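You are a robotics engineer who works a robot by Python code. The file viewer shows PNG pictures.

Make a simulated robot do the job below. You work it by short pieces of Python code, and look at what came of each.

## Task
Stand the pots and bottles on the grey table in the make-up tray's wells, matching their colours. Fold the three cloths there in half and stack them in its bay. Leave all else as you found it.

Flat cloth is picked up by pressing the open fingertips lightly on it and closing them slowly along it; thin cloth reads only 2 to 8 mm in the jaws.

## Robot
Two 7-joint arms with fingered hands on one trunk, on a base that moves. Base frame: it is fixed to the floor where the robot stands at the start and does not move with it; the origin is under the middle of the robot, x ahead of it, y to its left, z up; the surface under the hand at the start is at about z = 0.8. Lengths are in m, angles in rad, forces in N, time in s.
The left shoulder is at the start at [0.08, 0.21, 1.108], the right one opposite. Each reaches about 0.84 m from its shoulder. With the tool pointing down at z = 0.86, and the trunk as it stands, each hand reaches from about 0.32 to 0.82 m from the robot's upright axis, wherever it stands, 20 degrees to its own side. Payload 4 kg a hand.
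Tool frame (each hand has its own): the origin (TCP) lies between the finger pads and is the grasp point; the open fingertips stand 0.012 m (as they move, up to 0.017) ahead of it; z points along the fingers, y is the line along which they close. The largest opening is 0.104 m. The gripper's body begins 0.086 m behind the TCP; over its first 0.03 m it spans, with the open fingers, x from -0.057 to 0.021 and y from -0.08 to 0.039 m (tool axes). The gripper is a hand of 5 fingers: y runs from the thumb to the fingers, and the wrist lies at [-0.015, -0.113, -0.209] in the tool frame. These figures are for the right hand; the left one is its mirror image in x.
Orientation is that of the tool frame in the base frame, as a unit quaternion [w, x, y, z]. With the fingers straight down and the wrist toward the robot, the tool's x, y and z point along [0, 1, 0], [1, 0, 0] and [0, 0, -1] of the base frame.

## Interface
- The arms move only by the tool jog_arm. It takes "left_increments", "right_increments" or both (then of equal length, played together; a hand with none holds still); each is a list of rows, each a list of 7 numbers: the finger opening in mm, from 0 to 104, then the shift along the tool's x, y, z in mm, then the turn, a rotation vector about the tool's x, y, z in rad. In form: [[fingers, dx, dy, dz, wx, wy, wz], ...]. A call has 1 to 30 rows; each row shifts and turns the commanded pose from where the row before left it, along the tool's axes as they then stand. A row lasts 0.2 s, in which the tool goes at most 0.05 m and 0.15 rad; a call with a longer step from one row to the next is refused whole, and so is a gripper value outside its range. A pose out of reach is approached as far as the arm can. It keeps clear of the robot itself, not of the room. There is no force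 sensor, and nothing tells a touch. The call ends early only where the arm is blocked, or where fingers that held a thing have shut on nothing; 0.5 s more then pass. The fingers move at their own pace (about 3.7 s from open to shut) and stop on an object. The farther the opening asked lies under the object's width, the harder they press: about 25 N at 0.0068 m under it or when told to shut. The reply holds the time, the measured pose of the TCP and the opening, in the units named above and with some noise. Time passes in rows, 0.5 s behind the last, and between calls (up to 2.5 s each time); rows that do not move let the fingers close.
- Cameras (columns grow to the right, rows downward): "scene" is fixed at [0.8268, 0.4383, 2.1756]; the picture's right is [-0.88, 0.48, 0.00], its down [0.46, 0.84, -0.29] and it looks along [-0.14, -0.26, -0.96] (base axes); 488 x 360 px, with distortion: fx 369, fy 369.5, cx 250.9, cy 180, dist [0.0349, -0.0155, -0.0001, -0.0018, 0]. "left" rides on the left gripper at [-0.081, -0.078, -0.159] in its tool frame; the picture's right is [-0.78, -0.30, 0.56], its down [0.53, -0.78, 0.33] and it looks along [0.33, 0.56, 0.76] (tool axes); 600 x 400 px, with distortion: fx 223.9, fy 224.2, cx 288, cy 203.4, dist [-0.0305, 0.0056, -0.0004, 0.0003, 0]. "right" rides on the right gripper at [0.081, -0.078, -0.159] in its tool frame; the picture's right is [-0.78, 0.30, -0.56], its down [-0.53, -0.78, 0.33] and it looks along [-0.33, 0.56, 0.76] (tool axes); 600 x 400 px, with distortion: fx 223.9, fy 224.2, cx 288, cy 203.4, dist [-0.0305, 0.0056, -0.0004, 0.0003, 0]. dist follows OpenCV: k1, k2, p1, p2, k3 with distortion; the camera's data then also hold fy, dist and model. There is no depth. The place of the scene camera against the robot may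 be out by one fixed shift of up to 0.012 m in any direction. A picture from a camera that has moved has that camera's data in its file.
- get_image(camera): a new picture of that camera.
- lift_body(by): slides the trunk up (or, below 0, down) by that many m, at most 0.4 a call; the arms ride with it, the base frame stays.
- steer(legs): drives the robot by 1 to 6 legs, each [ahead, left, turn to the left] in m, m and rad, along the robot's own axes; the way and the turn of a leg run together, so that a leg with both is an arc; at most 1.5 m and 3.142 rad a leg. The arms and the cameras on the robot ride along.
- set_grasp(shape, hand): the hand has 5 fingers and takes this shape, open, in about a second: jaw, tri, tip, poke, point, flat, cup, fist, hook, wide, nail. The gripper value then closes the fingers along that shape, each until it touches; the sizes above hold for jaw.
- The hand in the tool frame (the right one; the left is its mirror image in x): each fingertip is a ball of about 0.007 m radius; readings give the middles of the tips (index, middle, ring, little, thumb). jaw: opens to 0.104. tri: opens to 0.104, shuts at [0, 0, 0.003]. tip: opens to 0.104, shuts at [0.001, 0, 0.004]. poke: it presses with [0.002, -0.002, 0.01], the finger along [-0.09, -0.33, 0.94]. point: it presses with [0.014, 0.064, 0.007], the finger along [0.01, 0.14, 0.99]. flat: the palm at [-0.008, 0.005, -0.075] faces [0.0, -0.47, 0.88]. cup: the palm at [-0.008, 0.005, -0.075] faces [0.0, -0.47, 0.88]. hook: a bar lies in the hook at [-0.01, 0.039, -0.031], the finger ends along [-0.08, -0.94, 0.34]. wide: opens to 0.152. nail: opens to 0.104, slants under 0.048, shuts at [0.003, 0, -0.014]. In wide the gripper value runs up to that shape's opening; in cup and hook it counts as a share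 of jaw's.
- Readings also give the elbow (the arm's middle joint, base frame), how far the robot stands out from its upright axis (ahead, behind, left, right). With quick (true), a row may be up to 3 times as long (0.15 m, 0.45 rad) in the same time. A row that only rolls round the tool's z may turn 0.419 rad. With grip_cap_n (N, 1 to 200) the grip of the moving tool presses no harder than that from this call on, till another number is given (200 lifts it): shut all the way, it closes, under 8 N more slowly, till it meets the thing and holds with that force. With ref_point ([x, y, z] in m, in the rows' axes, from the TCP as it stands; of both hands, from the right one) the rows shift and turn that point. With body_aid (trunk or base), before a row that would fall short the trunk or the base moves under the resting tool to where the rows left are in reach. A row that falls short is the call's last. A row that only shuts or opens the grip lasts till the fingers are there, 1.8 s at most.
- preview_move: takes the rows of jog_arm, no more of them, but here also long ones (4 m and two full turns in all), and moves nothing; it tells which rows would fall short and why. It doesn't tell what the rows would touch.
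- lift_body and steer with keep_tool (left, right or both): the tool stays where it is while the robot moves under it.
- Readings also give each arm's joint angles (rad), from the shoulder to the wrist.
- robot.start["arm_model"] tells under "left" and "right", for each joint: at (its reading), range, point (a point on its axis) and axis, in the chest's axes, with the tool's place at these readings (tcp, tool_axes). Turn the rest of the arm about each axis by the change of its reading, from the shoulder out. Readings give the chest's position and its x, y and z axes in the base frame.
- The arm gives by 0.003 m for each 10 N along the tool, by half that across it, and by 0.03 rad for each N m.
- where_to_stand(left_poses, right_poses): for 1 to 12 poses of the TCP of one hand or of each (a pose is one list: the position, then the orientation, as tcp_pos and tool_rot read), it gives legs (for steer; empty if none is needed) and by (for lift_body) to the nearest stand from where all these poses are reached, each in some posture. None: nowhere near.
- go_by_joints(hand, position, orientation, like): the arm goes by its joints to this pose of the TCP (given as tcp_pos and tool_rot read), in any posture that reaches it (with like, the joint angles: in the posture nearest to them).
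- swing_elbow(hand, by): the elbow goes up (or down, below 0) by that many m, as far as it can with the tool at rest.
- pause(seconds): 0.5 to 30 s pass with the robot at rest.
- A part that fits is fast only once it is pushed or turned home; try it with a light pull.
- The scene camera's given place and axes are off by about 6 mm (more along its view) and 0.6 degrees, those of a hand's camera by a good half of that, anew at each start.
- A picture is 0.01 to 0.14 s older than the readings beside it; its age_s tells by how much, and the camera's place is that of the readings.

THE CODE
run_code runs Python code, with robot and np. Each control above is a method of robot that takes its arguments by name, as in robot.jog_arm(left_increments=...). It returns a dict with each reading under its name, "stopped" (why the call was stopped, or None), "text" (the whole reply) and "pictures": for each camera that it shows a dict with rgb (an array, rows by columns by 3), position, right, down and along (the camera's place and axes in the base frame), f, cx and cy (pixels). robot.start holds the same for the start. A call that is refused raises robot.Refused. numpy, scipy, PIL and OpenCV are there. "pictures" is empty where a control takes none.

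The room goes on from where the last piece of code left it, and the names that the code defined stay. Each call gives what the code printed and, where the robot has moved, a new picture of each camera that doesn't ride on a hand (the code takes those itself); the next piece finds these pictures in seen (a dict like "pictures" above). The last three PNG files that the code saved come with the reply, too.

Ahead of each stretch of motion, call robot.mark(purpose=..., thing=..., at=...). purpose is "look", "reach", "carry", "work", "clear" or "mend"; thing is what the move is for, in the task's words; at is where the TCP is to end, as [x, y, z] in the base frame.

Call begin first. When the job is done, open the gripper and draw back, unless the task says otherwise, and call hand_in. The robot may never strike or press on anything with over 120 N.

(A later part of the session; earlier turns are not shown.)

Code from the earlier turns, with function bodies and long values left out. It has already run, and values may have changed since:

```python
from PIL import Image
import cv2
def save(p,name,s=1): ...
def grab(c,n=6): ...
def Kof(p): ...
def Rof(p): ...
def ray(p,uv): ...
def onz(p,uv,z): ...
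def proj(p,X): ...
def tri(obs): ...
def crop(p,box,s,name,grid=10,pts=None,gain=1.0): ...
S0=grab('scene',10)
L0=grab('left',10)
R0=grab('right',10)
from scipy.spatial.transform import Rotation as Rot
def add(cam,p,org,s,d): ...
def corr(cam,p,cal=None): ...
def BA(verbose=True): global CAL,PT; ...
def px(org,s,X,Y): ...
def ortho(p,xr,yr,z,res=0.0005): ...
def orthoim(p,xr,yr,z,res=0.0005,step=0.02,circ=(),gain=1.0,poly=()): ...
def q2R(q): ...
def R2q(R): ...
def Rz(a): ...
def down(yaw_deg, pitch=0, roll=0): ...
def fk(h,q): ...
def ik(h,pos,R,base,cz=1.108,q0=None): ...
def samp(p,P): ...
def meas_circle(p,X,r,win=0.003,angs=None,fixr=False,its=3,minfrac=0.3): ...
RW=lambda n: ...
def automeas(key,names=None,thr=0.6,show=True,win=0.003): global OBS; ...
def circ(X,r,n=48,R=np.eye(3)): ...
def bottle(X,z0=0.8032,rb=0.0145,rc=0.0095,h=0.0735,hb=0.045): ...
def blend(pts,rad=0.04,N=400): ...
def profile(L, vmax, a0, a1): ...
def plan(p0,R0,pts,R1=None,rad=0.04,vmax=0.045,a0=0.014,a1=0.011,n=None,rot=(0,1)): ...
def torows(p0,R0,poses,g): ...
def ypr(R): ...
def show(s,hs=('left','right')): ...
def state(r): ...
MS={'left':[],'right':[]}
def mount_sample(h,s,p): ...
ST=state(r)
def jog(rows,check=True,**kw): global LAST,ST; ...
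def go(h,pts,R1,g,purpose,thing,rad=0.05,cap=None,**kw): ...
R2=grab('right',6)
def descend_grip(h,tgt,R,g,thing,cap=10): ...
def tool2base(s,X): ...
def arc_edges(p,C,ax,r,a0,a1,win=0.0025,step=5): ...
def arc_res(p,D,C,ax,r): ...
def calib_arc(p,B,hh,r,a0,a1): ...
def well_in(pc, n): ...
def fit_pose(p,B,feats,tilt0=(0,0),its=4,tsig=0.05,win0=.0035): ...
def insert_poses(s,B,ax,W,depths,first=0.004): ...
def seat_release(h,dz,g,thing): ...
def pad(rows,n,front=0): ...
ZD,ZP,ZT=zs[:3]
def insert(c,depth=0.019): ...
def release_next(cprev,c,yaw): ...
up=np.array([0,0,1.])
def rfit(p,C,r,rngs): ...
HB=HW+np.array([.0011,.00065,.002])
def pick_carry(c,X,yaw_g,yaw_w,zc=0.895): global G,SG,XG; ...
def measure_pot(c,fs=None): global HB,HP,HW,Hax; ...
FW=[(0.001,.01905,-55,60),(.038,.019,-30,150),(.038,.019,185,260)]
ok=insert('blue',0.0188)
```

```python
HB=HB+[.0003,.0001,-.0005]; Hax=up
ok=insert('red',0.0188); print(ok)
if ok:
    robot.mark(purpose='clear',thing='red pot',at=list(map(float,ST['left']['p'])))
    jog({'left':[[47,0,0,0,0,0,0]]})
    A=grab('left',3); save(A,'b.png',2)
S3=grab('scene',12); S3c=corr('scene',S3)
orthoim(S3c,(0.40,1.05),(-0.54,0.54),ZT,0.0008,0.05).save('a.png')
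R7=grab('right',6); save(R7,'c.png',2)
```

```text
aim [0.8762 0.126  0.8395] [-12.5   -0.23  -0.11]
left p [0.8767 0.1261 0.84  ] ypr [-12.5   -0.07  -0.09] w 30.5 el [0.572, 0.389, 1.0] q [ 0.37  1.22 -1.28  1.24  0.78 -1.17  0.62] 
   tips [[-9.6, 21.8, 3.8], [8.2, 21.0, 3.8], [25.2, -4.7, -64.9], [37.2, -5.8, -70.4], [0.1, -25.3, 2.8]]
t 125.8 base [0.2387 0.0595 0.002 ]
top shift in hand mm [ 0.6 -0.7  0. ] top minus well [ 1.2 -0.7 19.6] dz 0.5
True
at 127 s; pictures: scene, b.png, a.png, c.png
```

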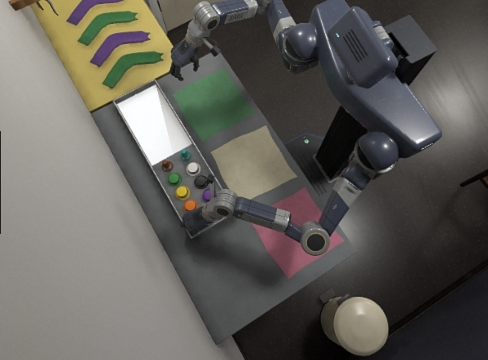

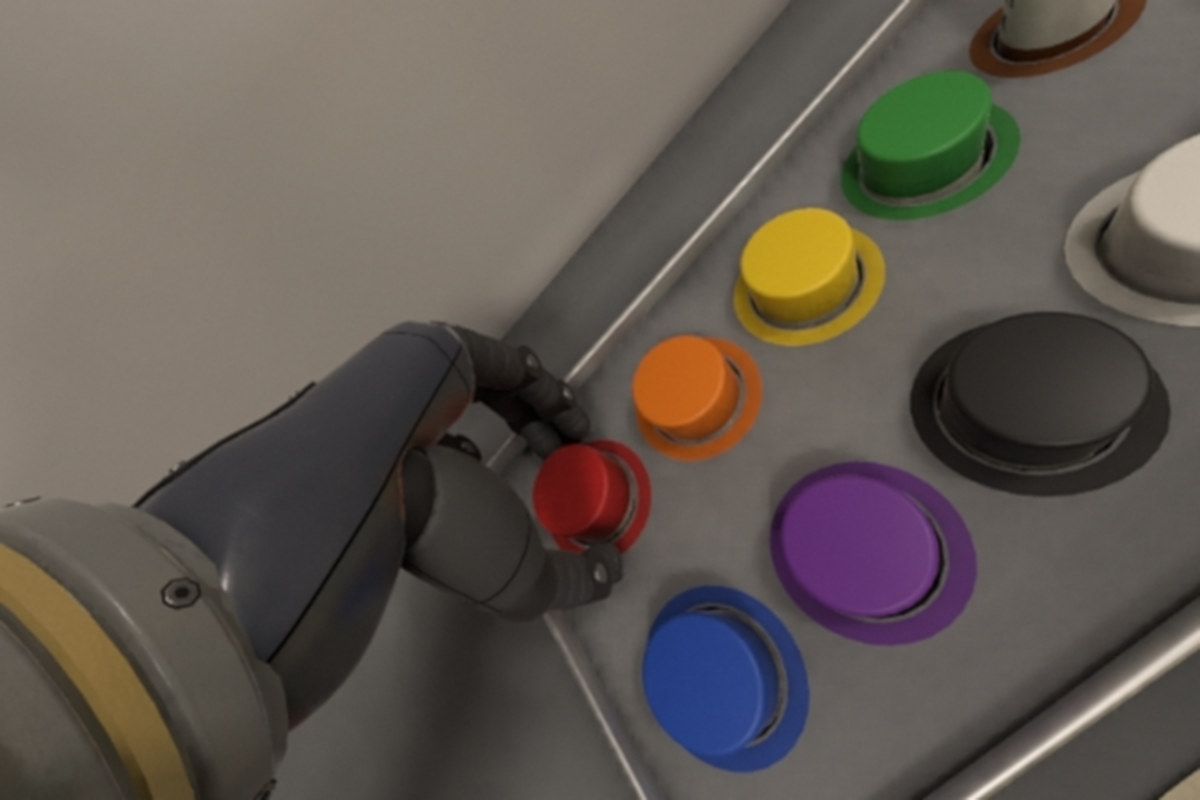

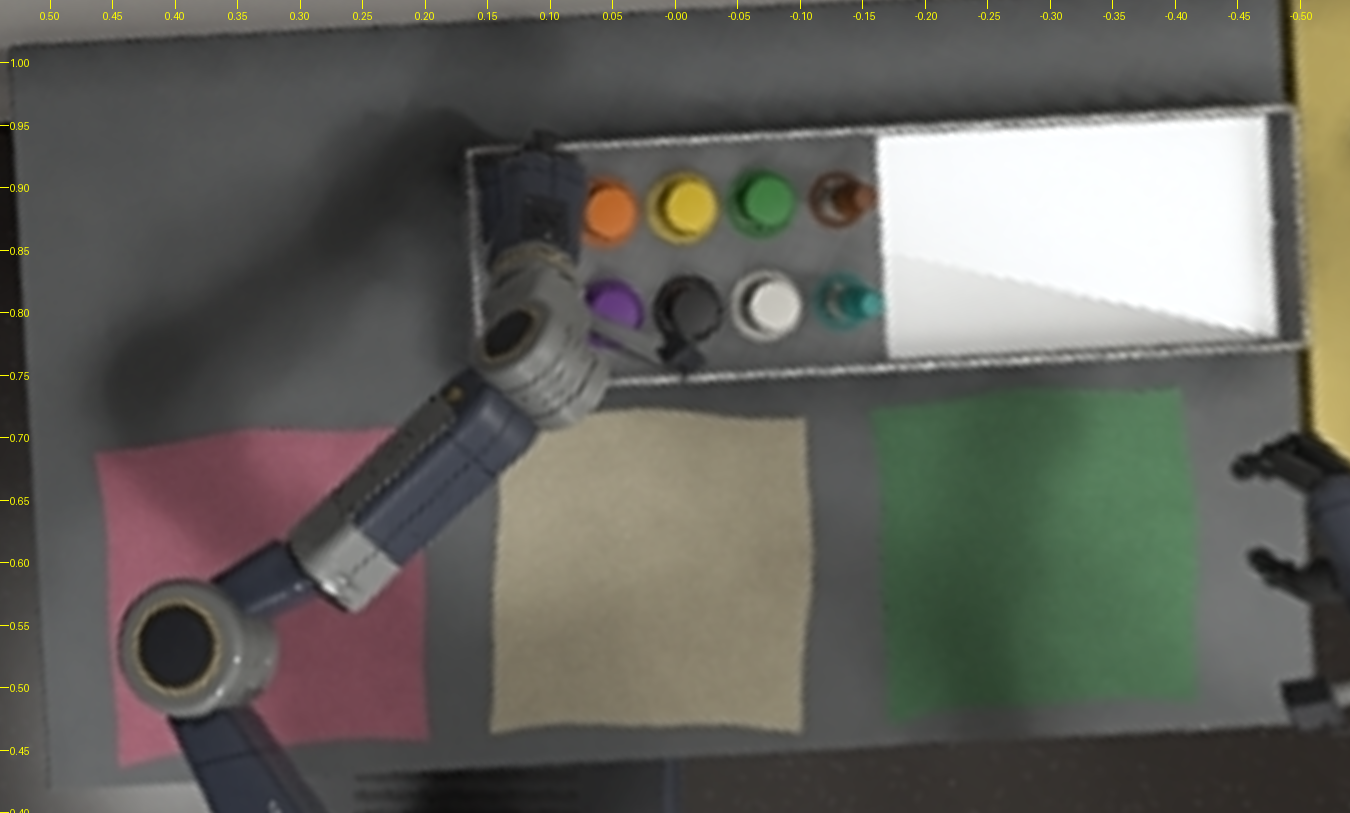

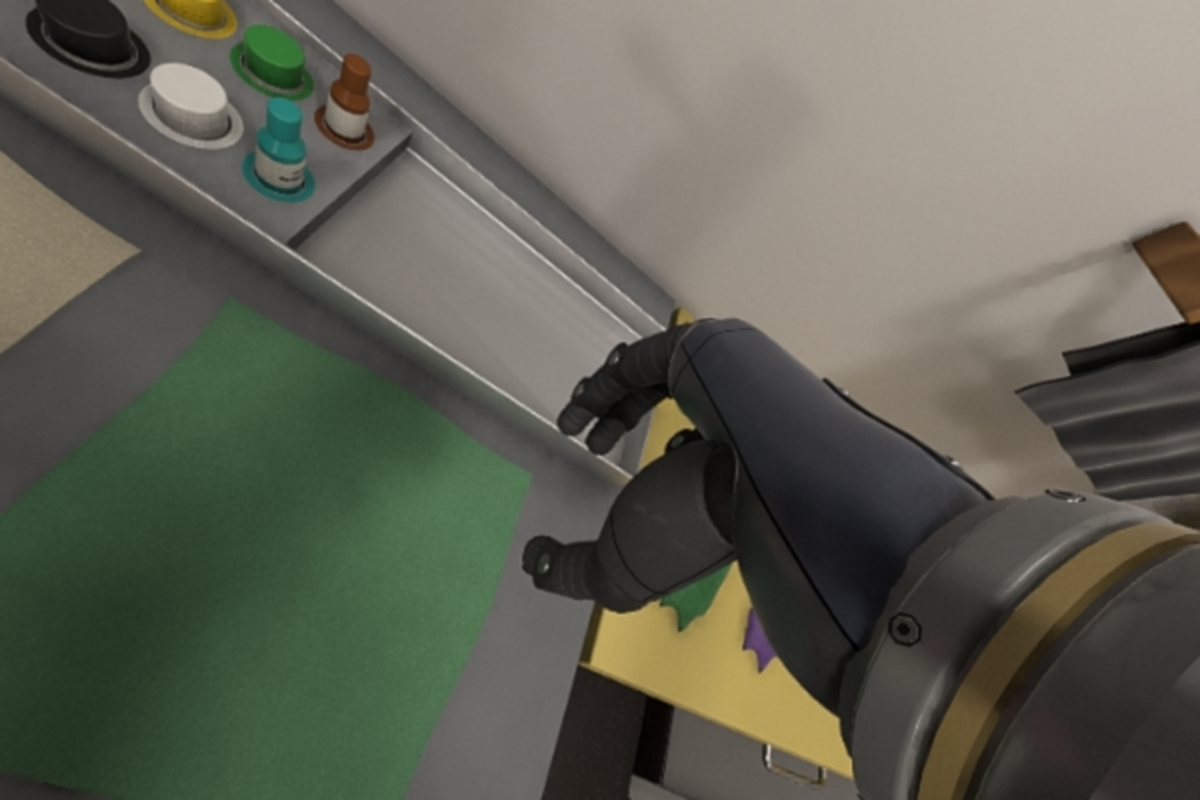

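```python
def cloth_outline(p,c0,res=0.001,half=0.16,z=None):
    xr=(c0[0]-half,c0[0]+half); yr=(c0[1]-half,c0[1]+half)
    a=ortho(p,xr,yr,ZT+.001 if z is None else z,res); lab=cv2.cvtColor(cv2.GaussianBlur(a,(0,0),1),cv2.COLOR_RGB2LAB).astype(float)
    n=a.shape[0]//2; ref=np.median(lab[n-40:n+40,n-40:n+40].reshape(-1,3),0)
    v=ref[1:]-128; sc=((lab[...,1:]-128)@v)/(v@v)
    m=(sc>0.5).astype(np.uint8); m=cv2.morphologyEx(m,cv2.MORPH_OPEN,np.ones((3,3)))
    k,l=cv2.connectedComponents(m); m=(l==l[n,n]).astype(np.uint8)
    return m,xr,yr,a
def midline(p,c0,ys):
    m,xr,yr,a=cloth_outline(p,c0); out=[]
    for y in ys:
        col=np.nonzero(m[:,int(round((yr[1]-y)/.001))])[0]; out.append((round(y,3),round(xr[1]-col.max()*.001,3),round(xr[1]-col.min()*.001,3),round(xr[1]-(col.max()+col.min())*.0005,4)))
    row=np.nonzero(m[m.shape[0]//2])[0]
    return out,(round(yr[1]-row.max()*.001,3),round(yr[1]-row.min()*.001,3))
for nm,p in(('S0',corr('scene',S0)),('R0',corr('right',R0))):
    print('beige',nm,midline(p,(0.59,0.022),[0.135,0.11,0.02,-0.068,-0.09]))
print('green',midline(S3c,(0.613,-0.29),[-0.18,-0.2,-0.29,-0.38,-0.395]))
print('pink',midline(corr('left',L0),(0.575,0.33),[0.43,0.42,0.33,0.24,0.225]))
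# finger side profile from the right camera (opening 47)
Mp=np.mean([m[0] for m in MS['right']],0); Mr=Rot.from_matrix([m[1] for m in MS['right']]).mean().as_matrix()
pt=dict(R2); pt['position']=Mp; pt['right'],pt['down'],pt['along']=Mr.T; pt=corr('right',pt)
def onx(uv,x):
    d=ray(pt,uv); return ((pt['position']+d*(x-pt['position'][0])/d[0])*1000).round(0)
for nm,q,x in[('idx tip',(515,362),.009),('DIP',(542,262),.016),('PIP',(645,165),.017),('outer PIP',(672,128),.012),('outer MCP',(880,65),.012),('th pin',(432,797),.009),('th outer',(405,865),.003),('th IP',(670,945),.003),('th MCP',(1000,770),.003)]:
    print(nm,onx(px((200,150),6,*q),x))
def pair(c,yaw,d,toe,pitch=0,lean=0):
    F=Rz(np.radians(yaw)); Pp=Rot.from_rotvec([0,-np.radians(pitch),0]).as_matrix()
    return {'left':(np.array(c)+F@[0,d,0],F@Pp@down(-toe,0,-lean)),'right':(np.array(c)+F@[0,-d,0],F@Pp@down(toe,0,lean))}
def pv_pair(T,g=45):
    rows={h+'_increments':torows(ST[h]['p'],ST[h]['R'],[(np.r_[ST[h]['p'][:2],0.96],ST[h]['R']),(T[h][0]+[0,0,.1],T[h][1]),T[h]],g) for h in T}
    return robot.preview_move(**rows)['text']
for d,toe in[(.095,0),(.095,10),(.09,15),(.085,20),(.085,25)]:
    print(d,toe,pv_pair(pair([0.592,0.022,0.815],0,d,toe))[:400],'\n')
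```

```text
beige S0 ([(0.135, np.float64(0.466), np.float64(0.715), np.float64(0.5905)), (0.11, np.float64(0.47), np.float64(0.716), np.float64(0.593)), (0.02, np.float64(0.471), np.float64(0.723), np.float64(0.597)), (-0.068, np.float64(0.467), np.float64(0.715), np.float64(0.591)), (-0.09, np.float64(0.466), np.float64(0.715), np.float64(0.5905))], (np.float64(-0.108), np.float64(0.144)))
beige R0 ([(0.135, np.float64(0.465), np.float64(0.714), np.float64(0.5895)), (0.11, np.float64(0.469), np.float64(0.715), np.float64(0.592)), (0.02, np.float64(0.468), np.float64(0.722), np.float64(0.595)), (-0.068, np.float64(0.466), np.float64(0.713), np.float64(0.5895)), (-0.09, np.float64(0.463), np.float64(0.714), np.float64(0.5885))], (np.float64(-0.108), np.float64(0.145)))
green ([(-0.18, np.float64(0.474), np.float64(0.725), np.float64(0.5995)), (-0.2, np.float64(0.48), np.float64(0.728), np.float64(0.604)), (-0.29, np.float64(0.488), np.float64(0.739), np.float64(0.6135)), (-0.38, np.float64(0.492), np.float64(0.739), np.float64(0.6155)), (-0.395, np.float64(0.491), np.float64(0.74), np.float64(0.6155))], (np.float64(-0.417), np.float64(-0.165)))
pink ([(0.43, np.float64(0.44), np.float64(0.69), np.float64(0.565)), (0.42, np.float64(0.443), np.float64(0.69), np.float64(0.5665)), (0.33, np.float64(0.452), np.float64(0.704), np.float64(0.578)), (0.24, np.float64(0.459), np.float64(0.706), np.float64(0.5825)), (0.225, np.float64(0.459), np.float64(0.707), np.float64(0.583))], (np.float64(0.202), np.float64(0.453)))
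idx tip [ 9. 34.  5.]
DIP [16. 44. -7.]
PIP [ 17.  50. -31.]
outer PIP [ 12.  65. -25.]
outer MCP [ 12.  47. -71.]
th pin [  9. -39. -17.]
th outer [  3. -44.  -5.]
th IP [  3. -52. -59.]
th MCP [  3. -39. -92.]
0.095 0 every row is in reach
left fingertips at the last pose, as now bent (base frame): [[0.623, 0.109, 0.81], [0.622, 0.127, 0.81], [0.586, 0.143, 0.871], [0.583, 0.154, 0.876], [0.56, 0.119, 0.81]]
right fingertips at the last pose, as now bent (base frame): [[0.621, -0.064, 0.811], [0.621, -0.082, 0.811], [0.584, -0.098, 0.87], [0.583, -0.11, 0.877], [0.56, -0.073, 0.812]] 

0.095 10 every row is in reach
left fingertips at the last pose, as now bent (base frame): [[0.621, 0.103, 0.81], [0.623, 0.121, 0.81], [0.59, 0.144, 0.871], [0.589, 0.155, 0.876], [0.56, 0.124, 0.81]]
right fingertips at the last pose, as now bent (base frame): [[0.619, -0.059, 0.811], [0.622, -0.077, 0.811], [0.589, -0.099, 0.87], [0.59, -0.111, 0.877], [0.561, -0.078, 0.812]] 

0.09 15 every row is in reach
left fingertips at the last pose, as now bent (base frame): [[0.619, 0.096, 0.81], [0.623, 0.114, 0.81], [0.592, 0.139, 0.871], [0.592, 0.15, 0.876], [0.561, 0.122, 0.81]]
right fingertips at the last pose, as now bent (base frame): [[0.618, -0.051, 0.811], [0.623, -0.069, 0.811], [0.591, -0.094, 0.87], [0.593, -0.106, 0.877], [0.561, -0.076, 0.812]] 

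0.085 20 every row is in reach
left fingertips at the last pose, as now bent (base frame): [[0.618, 0.089, 0.81], [0.623, 0.106, 0.81], [0.595, 0.133, 0.871], [0.595, 0.145, 0.876], [0.562, 0.12, 0.81]]
right fingertips at the last pose, as now bent (base frame): [[0.616, -0.044, 0.811], [0.623, -0.061, 0.811], [0.593, -0.089, 0.87], [0.596, -0.1, 0.877], [0.562, -0.074, 0.812]] 

0.085 25 every row is in reach
left fingertips at the last pose, as now bent (base frame): [[0.616, 0.087, 0.81], [0.623, 0.103, 0.81], [0.597, 0.133, 0.871], [0.599, 0.144, 0.876], [0.563, 0.122, 0.81]]
right fingertips at the last pose, as now bent (base frame): [[0.615, -0.042, 0.811], [0.622, -0.058, 0.811], [0.596, -0.089, 0.87], [0.6, -0.1, 0.877], [0.563, -0.076, 0.812]]
at 127 s; pictures: scene
```

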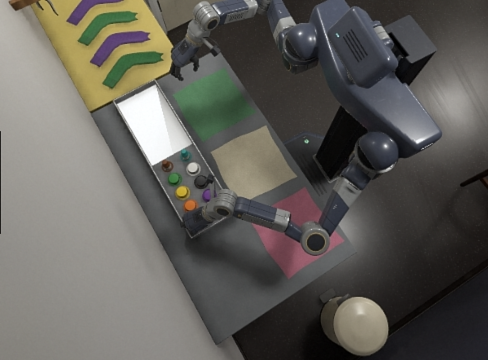

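```python
Lp=robot.get_image(camera='left')['pictures']['left']['position']; Rp=R7['position']; print(Lp,Rp)
a=orthoim(S3c,(Lp[0]-.1,Lp[0]+.12),(Lp[1]-.08,Lp[1]+.16),Lp[2]+.012,0.0004,0.02,[(Lp[0],Lp[1],.002)],gain=1.6)
b=orthoim(S3c,(Rp[0]-.1,Rp[0]+.12),(Rp[1]-.16,Rp[1]+.08),Rp[2]+.012,0.0004,0.02,[(Rp[0],Rp[1],.002)],gain=1.6)
im=Image.new('RGB',(a.width+b.width,a.height));im.paste(a,(0,0));im.paste(b,(a.width,0));im.save('a.png')
```

```text
[0.7833 0.0635 0.9961] [ 0.5788 -0.2799  1.1303]
at 127 s; pictures: a.png
```

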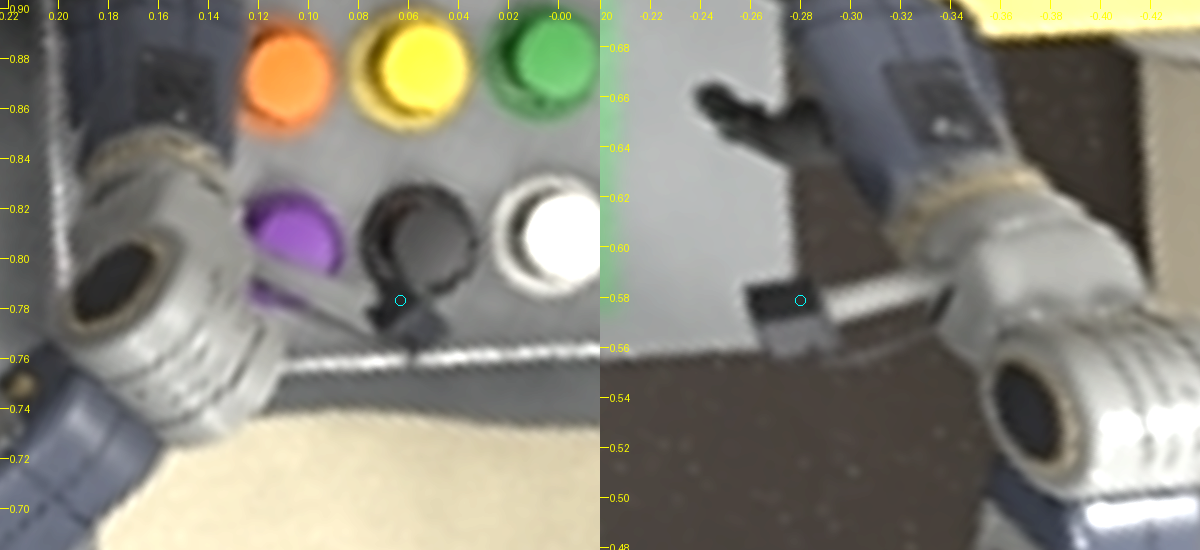

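```python
def go2(paths,g,purpose,thing,rad=0.05,cap=None,rot=(0,1),**kw):
    # paths: hand -> (waypoints, final R); both hands share the number of rows
    n=max(len(plan(ST[h]['p'],ST[h]['R'],v[0],v[1],rad=rad,rot=rot,**kw)) for h,v in paths.items())
    rows={h:torows(ST[h]['p'],ST[h]['R'],plan(ST[h]['p'],ST[h]['R'],v[0],v[1],rad=rad,n=n,rot=rot,**kw),g) for h,v in paths.items()}
    robot.mark(purpose=purpose,thing=thing,at=list(map(float,paths['right'][0][-1])))
    return jog(rows,**({'grip_cap_n':cap} if cap else {}))
D=0.092; TOE=15
p=ST['left']['p']
go('left',[np.r_[p[:2],0.89],[0.80,0.125,0.92]],down(-15),60,'clear','red pot',rad=.03)
robot.mark(purpose='reach',thing='beige cloth',at=[0.590,-0.074,0.815])
r=robot.set_grasp(shape='jaw',hand='right'); r=robot.set_grasp(shape='jaw',hand='left'); ST=state(r)
T=pair([0.591,0.018,0.84],-0.6,D,TOE)
go2({h:([T[h][0]+[0,0,.07],T[h][0]],T[h][1]) for h in T},50,'reach','beige cloth',rad=.06)
show(ST)
LA=grab('left',4);RA=grab('right',4); save(LA,'a.png',2);save(RA,'b.png',2)
```

```text
left p [0.5916 0.1103 0.8404] ypr [-15.6   -0.11   0.23] w 50.2 el [0.52, 0.442, 0.967] q [ 0.63  1.07 -1.67  2.29  0.49 -1.65  1.25] 
   tips [[-5.8, 31.9, 4.4], [10.7, 31.9, 4.3], [26.7, 32.9, 0.1], [42.6, 34.8, -12.1], [0.2, -32.6, 2.6]]
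right p [ 0.5893 -0.0734  0.8403] ypr [14.54 -0.32  0.04] w 49.1 el [0.437, -0.412, 1.025] q [ 1.07  1.27 -1.82  2.4   0.61 -1.35  1.15] 
   tips [[5.5, 32.6, 4.9], [-10.4, 32.5, 3.9], [-26.8, 33.4, 0.5], [-43.0, 34.8, -12.9], [0.9, -32.7, 2.6]]
t 134.3 base [0.2387 0.0595 0.002 ]
at 134 s; pictures: scene, a.png, b.png
```

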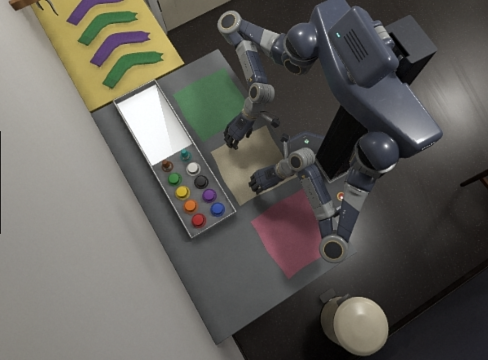

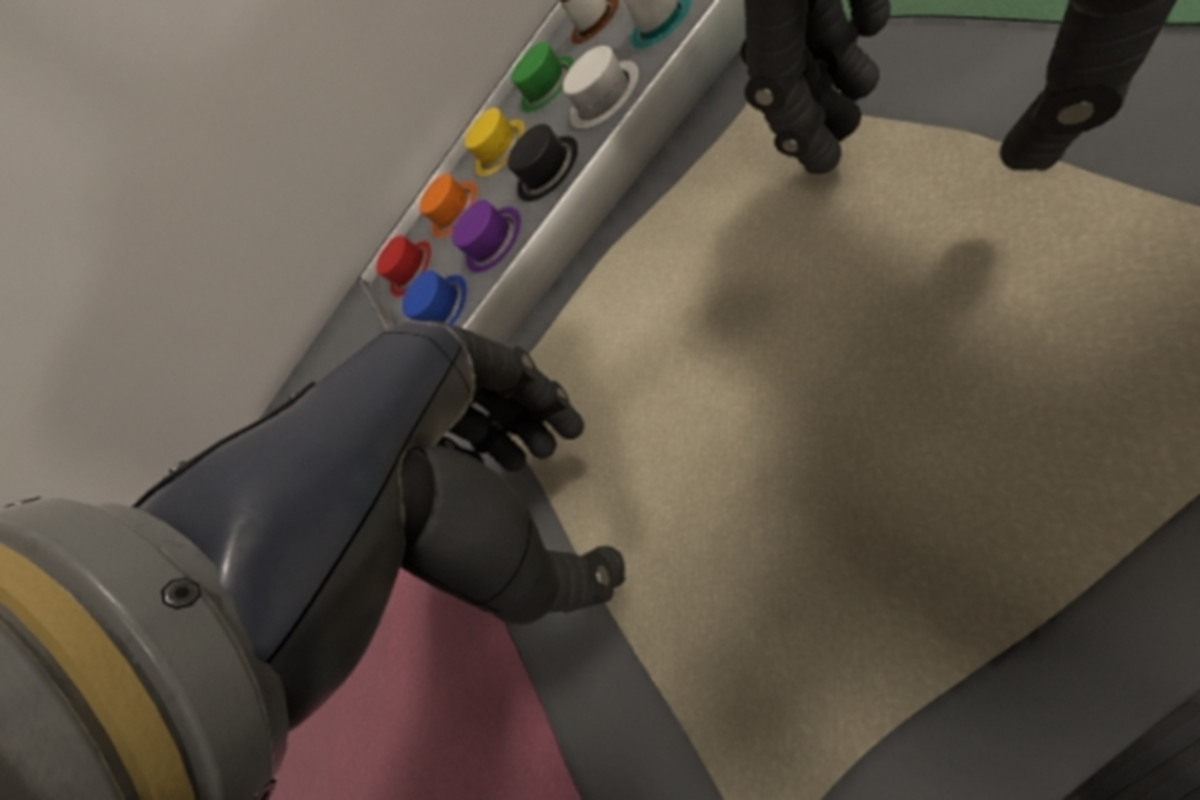

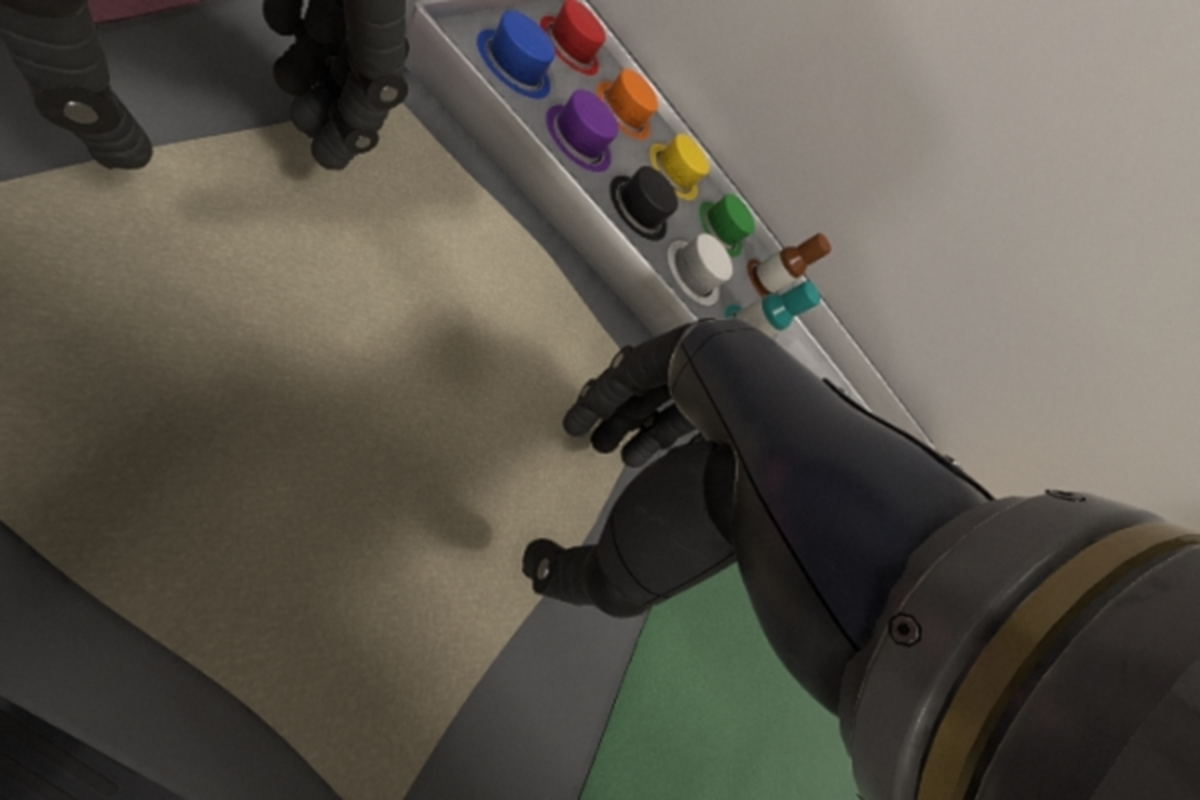

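```python
T=pair([0.591,0.018,0.8135],-0.6,D,TOE)
go2({h:([T[h][0]],T[h][1]) for h in T},50,'reach','beige cloth',vmax=.012,a0=.008,a1=.003)
show(ST)
LA=grab('left',4);RA=grab('right',4); save(LA,'a.png',2);save(RA,'b.png',2)
```

```text
left p [0.5922 0.1098 0.8131] ypr [-15.6   -0.21  -0.27] w 50.2 el [0.508, 0.449, 0.96] q [ 0.68  1.04 -1.79  2.26  0.41 -1.56  1.26] 
   tips [[-5.8, 31.9, 4.4], [10.7, 31.9, 4.3], [26.7, 32.9, 0.1], [42.6, 34.8, -12.1], [0.2, -32.6, 2.6]]
right p [ 0.5902 -0.0737  0.8136] ypr [14.54  0.41  0.03] w 49.1 el [0.426, -0.412, 1.01] q [ 1.11  1.22 -1.95  2.37  0.46 -1.28  1.16] 
   tips [[5.5, 32.6, 4.9], [-10.4, 32.5, 3.9], [-26.8, 33.4, 0.5], [-43.0, 34.8, -12.9], [0.9, -32.7, 2.6]]
t 135.8 base [0.2387 0.0595 0.002 ]
at 136 s; pictures: scene, a.png, b.png
```

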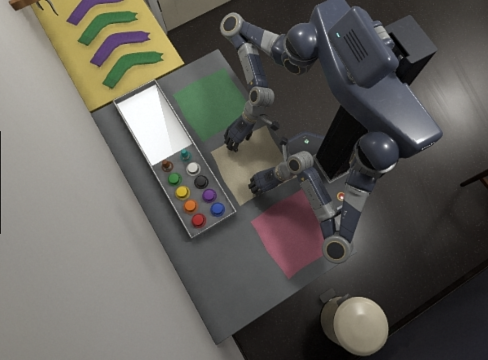

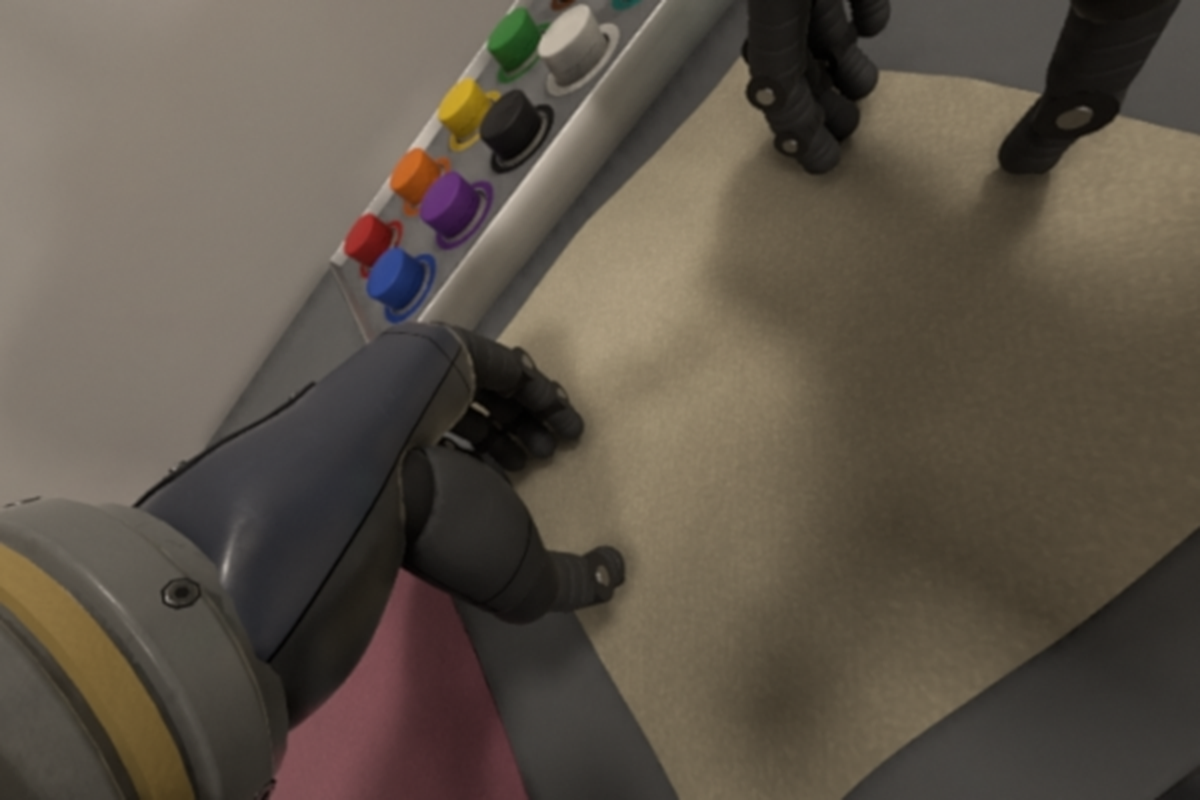

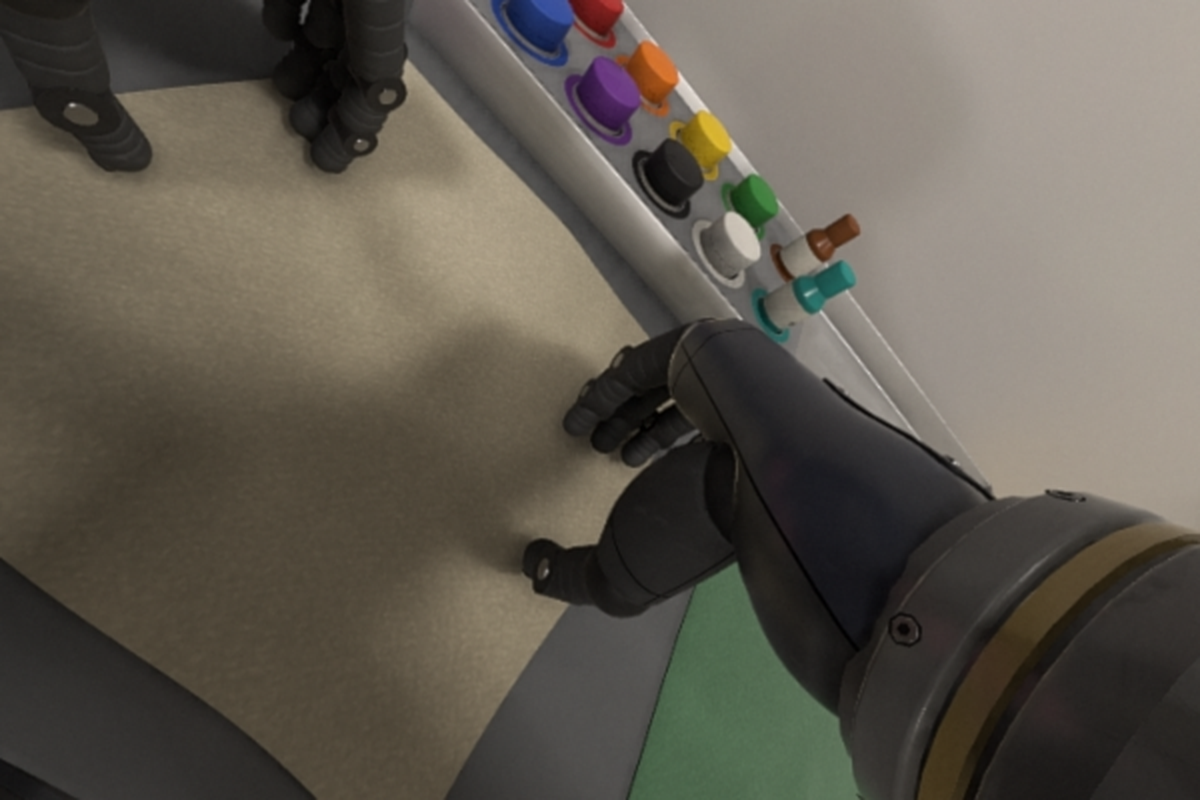

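```python
robot.mark(purpose='reach',thing='beige cloth',at=[0.590,-0.074,0.8105])
jog({h:[[50,0,0,3,0,0,0]] for h in T})
show(ST)
LB=grab('left',4);RB=grab('right',4)
print(LA['position'],LB['position'],RA['position'],RB['position'])
def side(ims,name):
    im=Image.new('RGB',(sum(i.width for i in ims),max(i.height for i in ims)));x=0
    for i in ims: im.paste(i,(x,0)); x+=i.width
    im.save(name)
def cr(p,box,s,gain=1.4): return Image.fromarray(np.clip(p['rgb']*float(gain),0,255).astype(np.uint8)).crop(box).resize((int((box[2]-box[0])*s),int((box[3]-box[1])*s)),Image.BICUBIC)
side([cr(RB,(0,0,230,130),3.2),cr(LB,(360,0,590,130),3.2)],'a.png')
```

```text
left p [0.5922 0.1099 0.8122] ypr [-15.6    0.04  -0.32] w 50.2 el [0.507, 0.45, 0.959] q [ 0.68  1.03 -1.79  2.25  0.4  -1.56  1.26] 
   tips [[-5.8, 31.9, 4.4], [10.7, 31.9, 4.3], [26.7, 32.9, 0.1], [42.6, 34.8, -12.1], [0.2, -32.6, 2.6]]
right p [ 0.59   -0.0733  0.8124] ypr [14.54  0.48 -0.06] w 50.0 el [0.425, -0.412, 1.0101] q [ 1.11  1.21 -1.96  2.37  0.45 -1.28  1.16] 
   tips [[6.2, 32.3, 4.1], [-10.4, 32.5, 3.9], [-26.8, 33.4, 0.5], [-43.0, 34.8, -12.9], [0.9, -32.7, 2.6]]
t 136.3 base [0.2387 0.0595 0.002 ]
[0.4959 0.0531 0.9704] [0.4955 0.0534 0.9694] [ 0.4941 -0.014   0.9721] [ 0.4937 -0.0136  0.9707]
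at 136 s; pictures: scene, a.png
```

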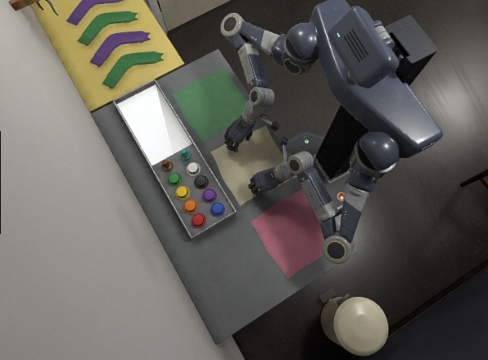

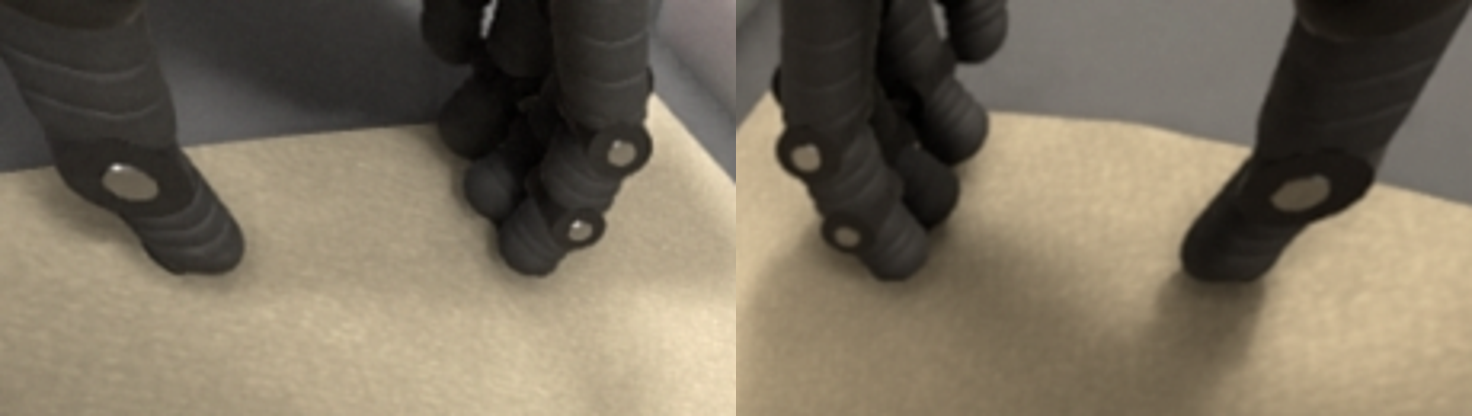

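```python
robot.mark(purpose='work',thing='beige cloth',at=[0.590,-0.074,0.8115])
gs=[46,42,38,34,30,26,22,18,14,0]
jog({h:[[g,0,0,0,0,0,0] for g in gs] for h in T},grip_cap_n=25)
show(ST)
LB=grab('left',4);RB=grab('right',4); save(LB,'a.png',2);save(RB,'b.png',2)
```

```text
STOPPED stopped in row 2 (left hand): the held thing left the tool; the commanded pose is now the measured one
t: 137.9
left_tcp_pos: [0.5911, 0.1095, 0.8127]
left_tool_rot: [0.0, 0.797, 0.605, -0.003]
left_width: 0.0443
left_shape: jaw
left_fingertips: [[-0.0058, 0.0319, 0.0044], [0.0108, 0.0281, 0.0042], [0.0273, 0.0289, 0.0], [0.042, 0.0309, -0.0123], [-0.0001, -0.0292, 0.0032]]
left_joint angles: [0.677, 1.035, -1.789, 2.257, 0.401, -1.564, 1.265]
left_elbow: [0.508, 0.448, 0.959]
right_tcp_pos: [0.5911, -0.0739, 0.8125]
right_tool_rot: [0.003, 0.613, 0.79, 0.002]
right_width: 0.0429
right_shape: jaw
right_fingertips: [[0.0057, 0.0283, 0.004], [-0.0113, 0.0276, 0.0041], [-0.0265, 0.0276, 0.0007], [-0.0425, 0.0307, -0.0127], [0.0002, -0.0284, 0.0028]]
right_joint angles: [1.11, 1.211, -1.955, 2.367, 0.459, -1.283, 1.159]
right_elbow: [0.425, -0.412, 1.0101]
left joints allow a turn about the tool's z of: [4.363, -0.524]
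right joints allow a turn about the tool's z of: [0.698, -0.698]
trunk travel left (down, up): [-0.483, 0.357]
robot x, y, heading: [0.2387, 0.0595, 0.002]
stands out: [0.42, 0.27, 0.45, 0.54]
chest position: [0.2388, 0.0606, 1.1081]
chest axes: [[1.0, -0.0017, -0.0019], [0.0017, 1.0, 0.0002], [0.0019, -0.0002, 1.0]]
stopped in row 2 (left hand): the held thing left the tool; the commanded pose is now the measured one
Traceback (most recent call last):
  File "code46", line 4, in <module>
    jog({h:[[g,0,0,0,0,0,0] for g in gs] for h in T},grip_cap_n=25)
    ~~~^^^^^^^^^^^^^^^^^^^^^^^^^^^^^^^^^^^^^^^^^^^^^^^^^^^^^^^^^^^^
  File "code13", line 24, in jog
    if r['stopped']: print('STOPPED',r['stopped']); print(r['text']); raise RuntimeError('stopped')
                                                                      ^^^^^^^^^^^^^^^^^^^^^^^^^^^^^
RuntimeError: stopped
at 138 s; pictures: scene
```

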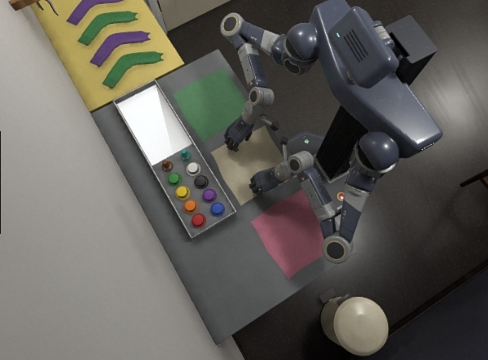

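```python
LC=grab('left',4);RC=grab('right',4)
side([cr(RC,(0,0,330,330),2.2),cr(LC,(270,0,600,330),2.2)],'a.png')
side([cr(RC,(0,0,230,130),3.2),cr(LC,(360,0,590,130),3.2)],'b.png')
```

```text
at 138 s; pictures: a.png, b.png
```

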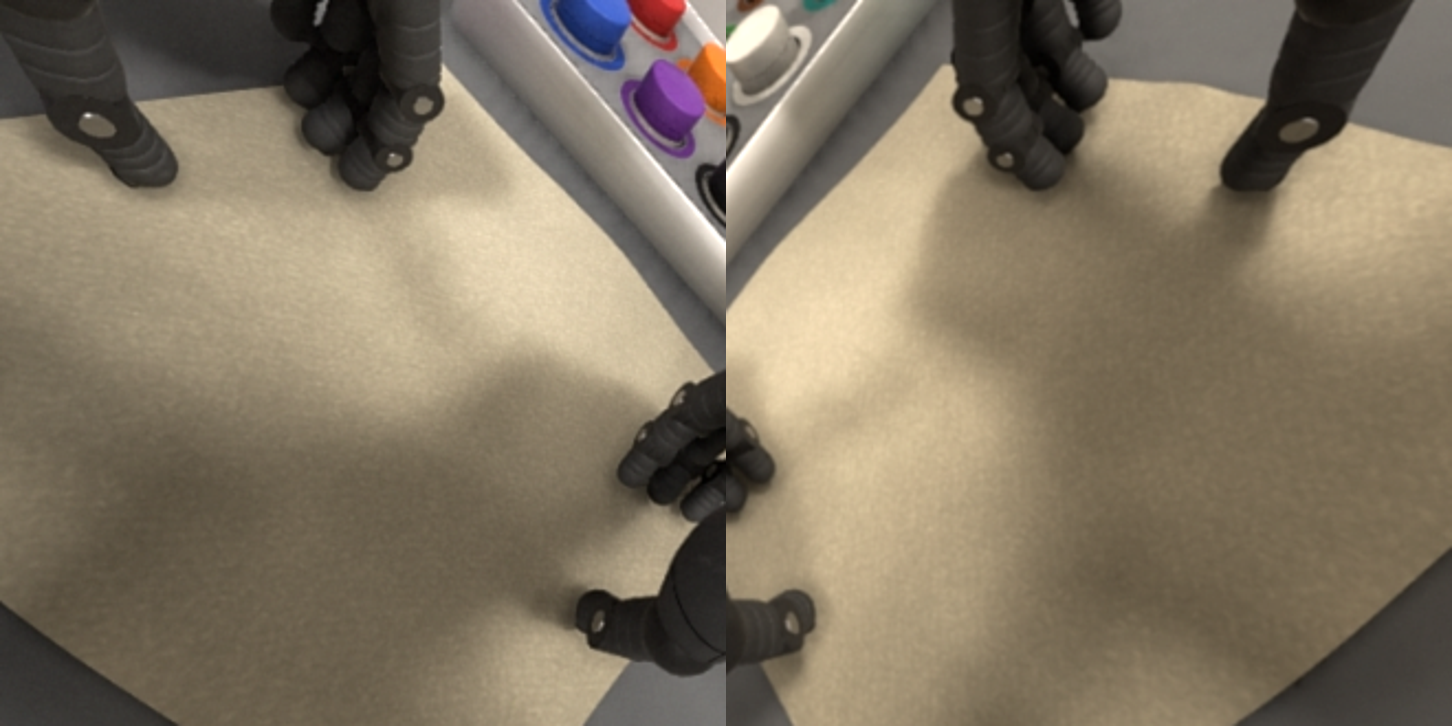

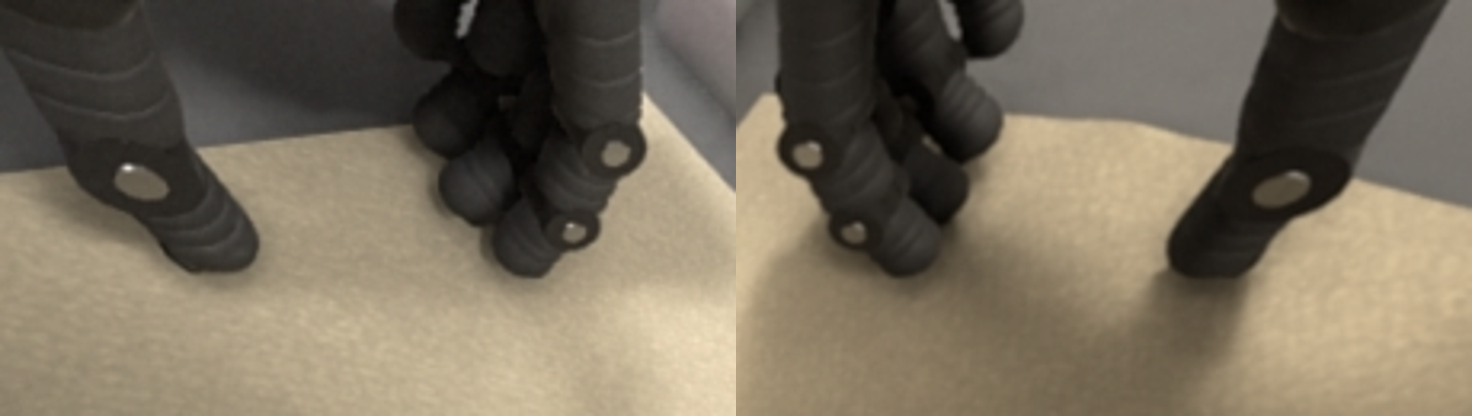

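```python
robot.mark(purpose='work',thing='beige cloth',at=[0.590,-0.074,0.812])
gs=[38,34,30,26]
try: jog({h:[[g,0,0,1.0 if i==0 else 0,0,0,0] for i,g in enumerate(gs)] for h in T})
except RuntimeError as e: pass
show(ST)
LC=grab('left',4);RC=grab('right',4)
side([cr(RC,(0,0,330,330),2.2),cr(LC,(270,0,600,330),2.2)],'a.png')
```

```text
STOPPED stopped in row 2 (right hand): the held thing left the tool; the commanded pose is now the measured one
t: 139.6
left_tcp_pos: [0.591, 0.1098, 0.8126]
left_tool_rot: [0.001, 0.796, 0.605, -0.003]
left_width: 0.0418
left_shape: jaw
left_fingertips: [[-0.0054, 0.026, 0.0045], [0.0102, 0.0292, 0.0036], [0.0273, 0.0289, 0.0], [0.042, 0.0309, -0.0123], [-0.0001, -0.0292, 0.0032]]
left_joint angles: [0.679, 1.033, -1.792, 2.257, 0.4, -1.562, 1.265]
left_elbow: [0.507, 0.449, 0.959]
right_tcp_pos: [0.5903, -0.0738, 0.8121]
right_tool_rot: [0.002, 0.612, 0.791, 0.003]
right_width: 0.0305
right_shape: jaw
right_fingertips: [[0.0061, 0.0219, 0.0048], [-0.0114, 0.0233, 0.0041], [-0.0273, 0.0232, 0.0008], [-0.042, 0.0256, -0.0133], [-0.0003, -0.0212, 0.0026]]
right_joint angles: [1.114, 1.21, -1.96, 2.368, 0.456, -1.278, 1.157]
right_elbow: [0.425, -0.412, 1.0101]
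left joints allow a turn about the tool's z of: [4.363, -0.524]
right joints allow a turn about the tool's z of: [0.698, -0.698]
trunk travel left (down, up): [-0.483, 0.357]
robot x, y, heading: [0.2387, 0.0595, 0.002]
stands out: [0.42, 0.27, 0.45, 0.54]
chest position: [0.2382, 0.0605, 1.1082]
chest axes: [[1.0, -0.0016, -0.0013], [0.0016, 1.0, 0.0003], [0.0013, -0.0003, 1.0]]
stopped in row 2 (right hand): the held thing left the tool; the commanded pose is now the measured one
left p [0.591  0.1098 0.8126] ypr [-15.53  -0.12  -0.34] w 41.8 el [0.507, 0.449, 0.959] q [ 0.68  1.03 -1.79  2.26  0.4  -1.56  1.26] 
   tips [[-5.4, 26.0, 4.5], [10.2, 29.2, 3.6], [27.3, 28.9, 0.0], [42.0, 30.9, -12.3], [-0.1, -29.2, 3.2]]
right p [ 0.5903 -0.0738  0.8121] ypr [14.54  0.41  0.03] w 30.5 el [0.425, -0.412, 1.0101] q [ 1.11  1.21 -1.96  2.37  0.46 -1.28  1.16] 
   tips [[6.1, 21.9, 4.8], [-11.4, 23.3, 4.1], [-27.3, 23.2, 0.8], [-42.0, 25.6, -13.3], [-0.3, -21.2, 2.6]]
t 139.6 base [0.2387 0.0595 0.002 ]
at 140 s; pictures: scene, a.png
```

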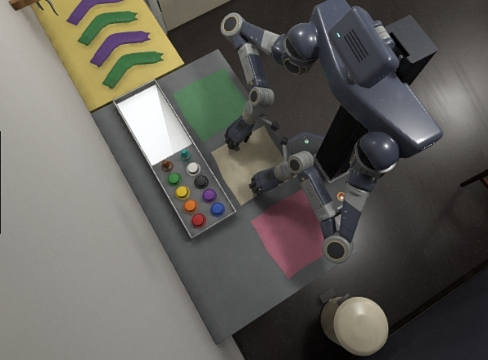

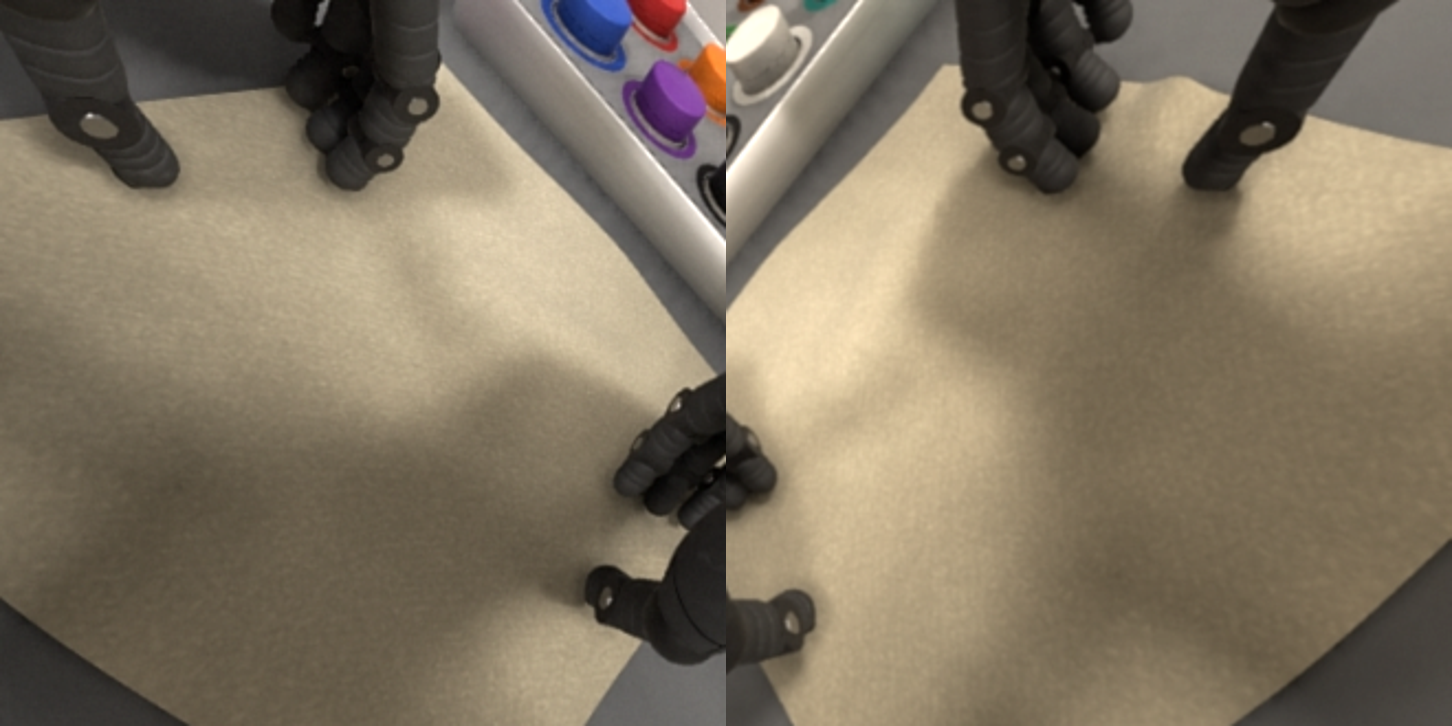

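```python
robot.mark(purpose='work',thing='beige cloth',at=[0.590,-0.074,0.8125])
try: jog({'left':[[0,0,0,-0.6,0,0,0],[0,0,0,0,0,0,0]],'right':[[0,0,0,0,0,0,0],[0,0,0,0,0,0,0]]},grip_cap_n=25)
except RuntimeError as e: pass
show(ST)
LC=grab('left',4);RC=grab('right',4)
side([cr(RC,(0,0,330,330),2.2),cr(LC,(270,0,600,330),2.2)],'a.png')
```

```text
left p [0.5913 0.1095 0.8132] ypr [-15.6   -0.37  -0.3 ] w 42.7 el [0.508, 0.448, 0.959] q [ 0.68  1.03 -1.78  2.26  0.4  -1.56  1.26] 
   tips [[-5.8, 29.0, 4.6], [11.0, 28.3, 4.0], [27.3, 28.9, 0.0], [42.0, 30.9, -12.3], [-0.1, -29.2, 3.2]]
right p [ 0.5904 -0.0739  0.8124] ypr [14.54  0.39 -0.13] w 0.0 el [0.425, -0.412, 1.0101] q [ 1.11  1.21 -1.96  2.37  0.46 -1.28  1.16] 
   tips [[5.6, 2.9, 3.7], [-8.9, -1.7, 3.4], [-27.3, 0.3, -0.3], [-42.4, 0.9, -12.3], [0.3, -2.8, 2.2]]
t 145.1 base [0.2387 0.0595 0.002 ]
at 147 s; pictures: scene, a.png
```

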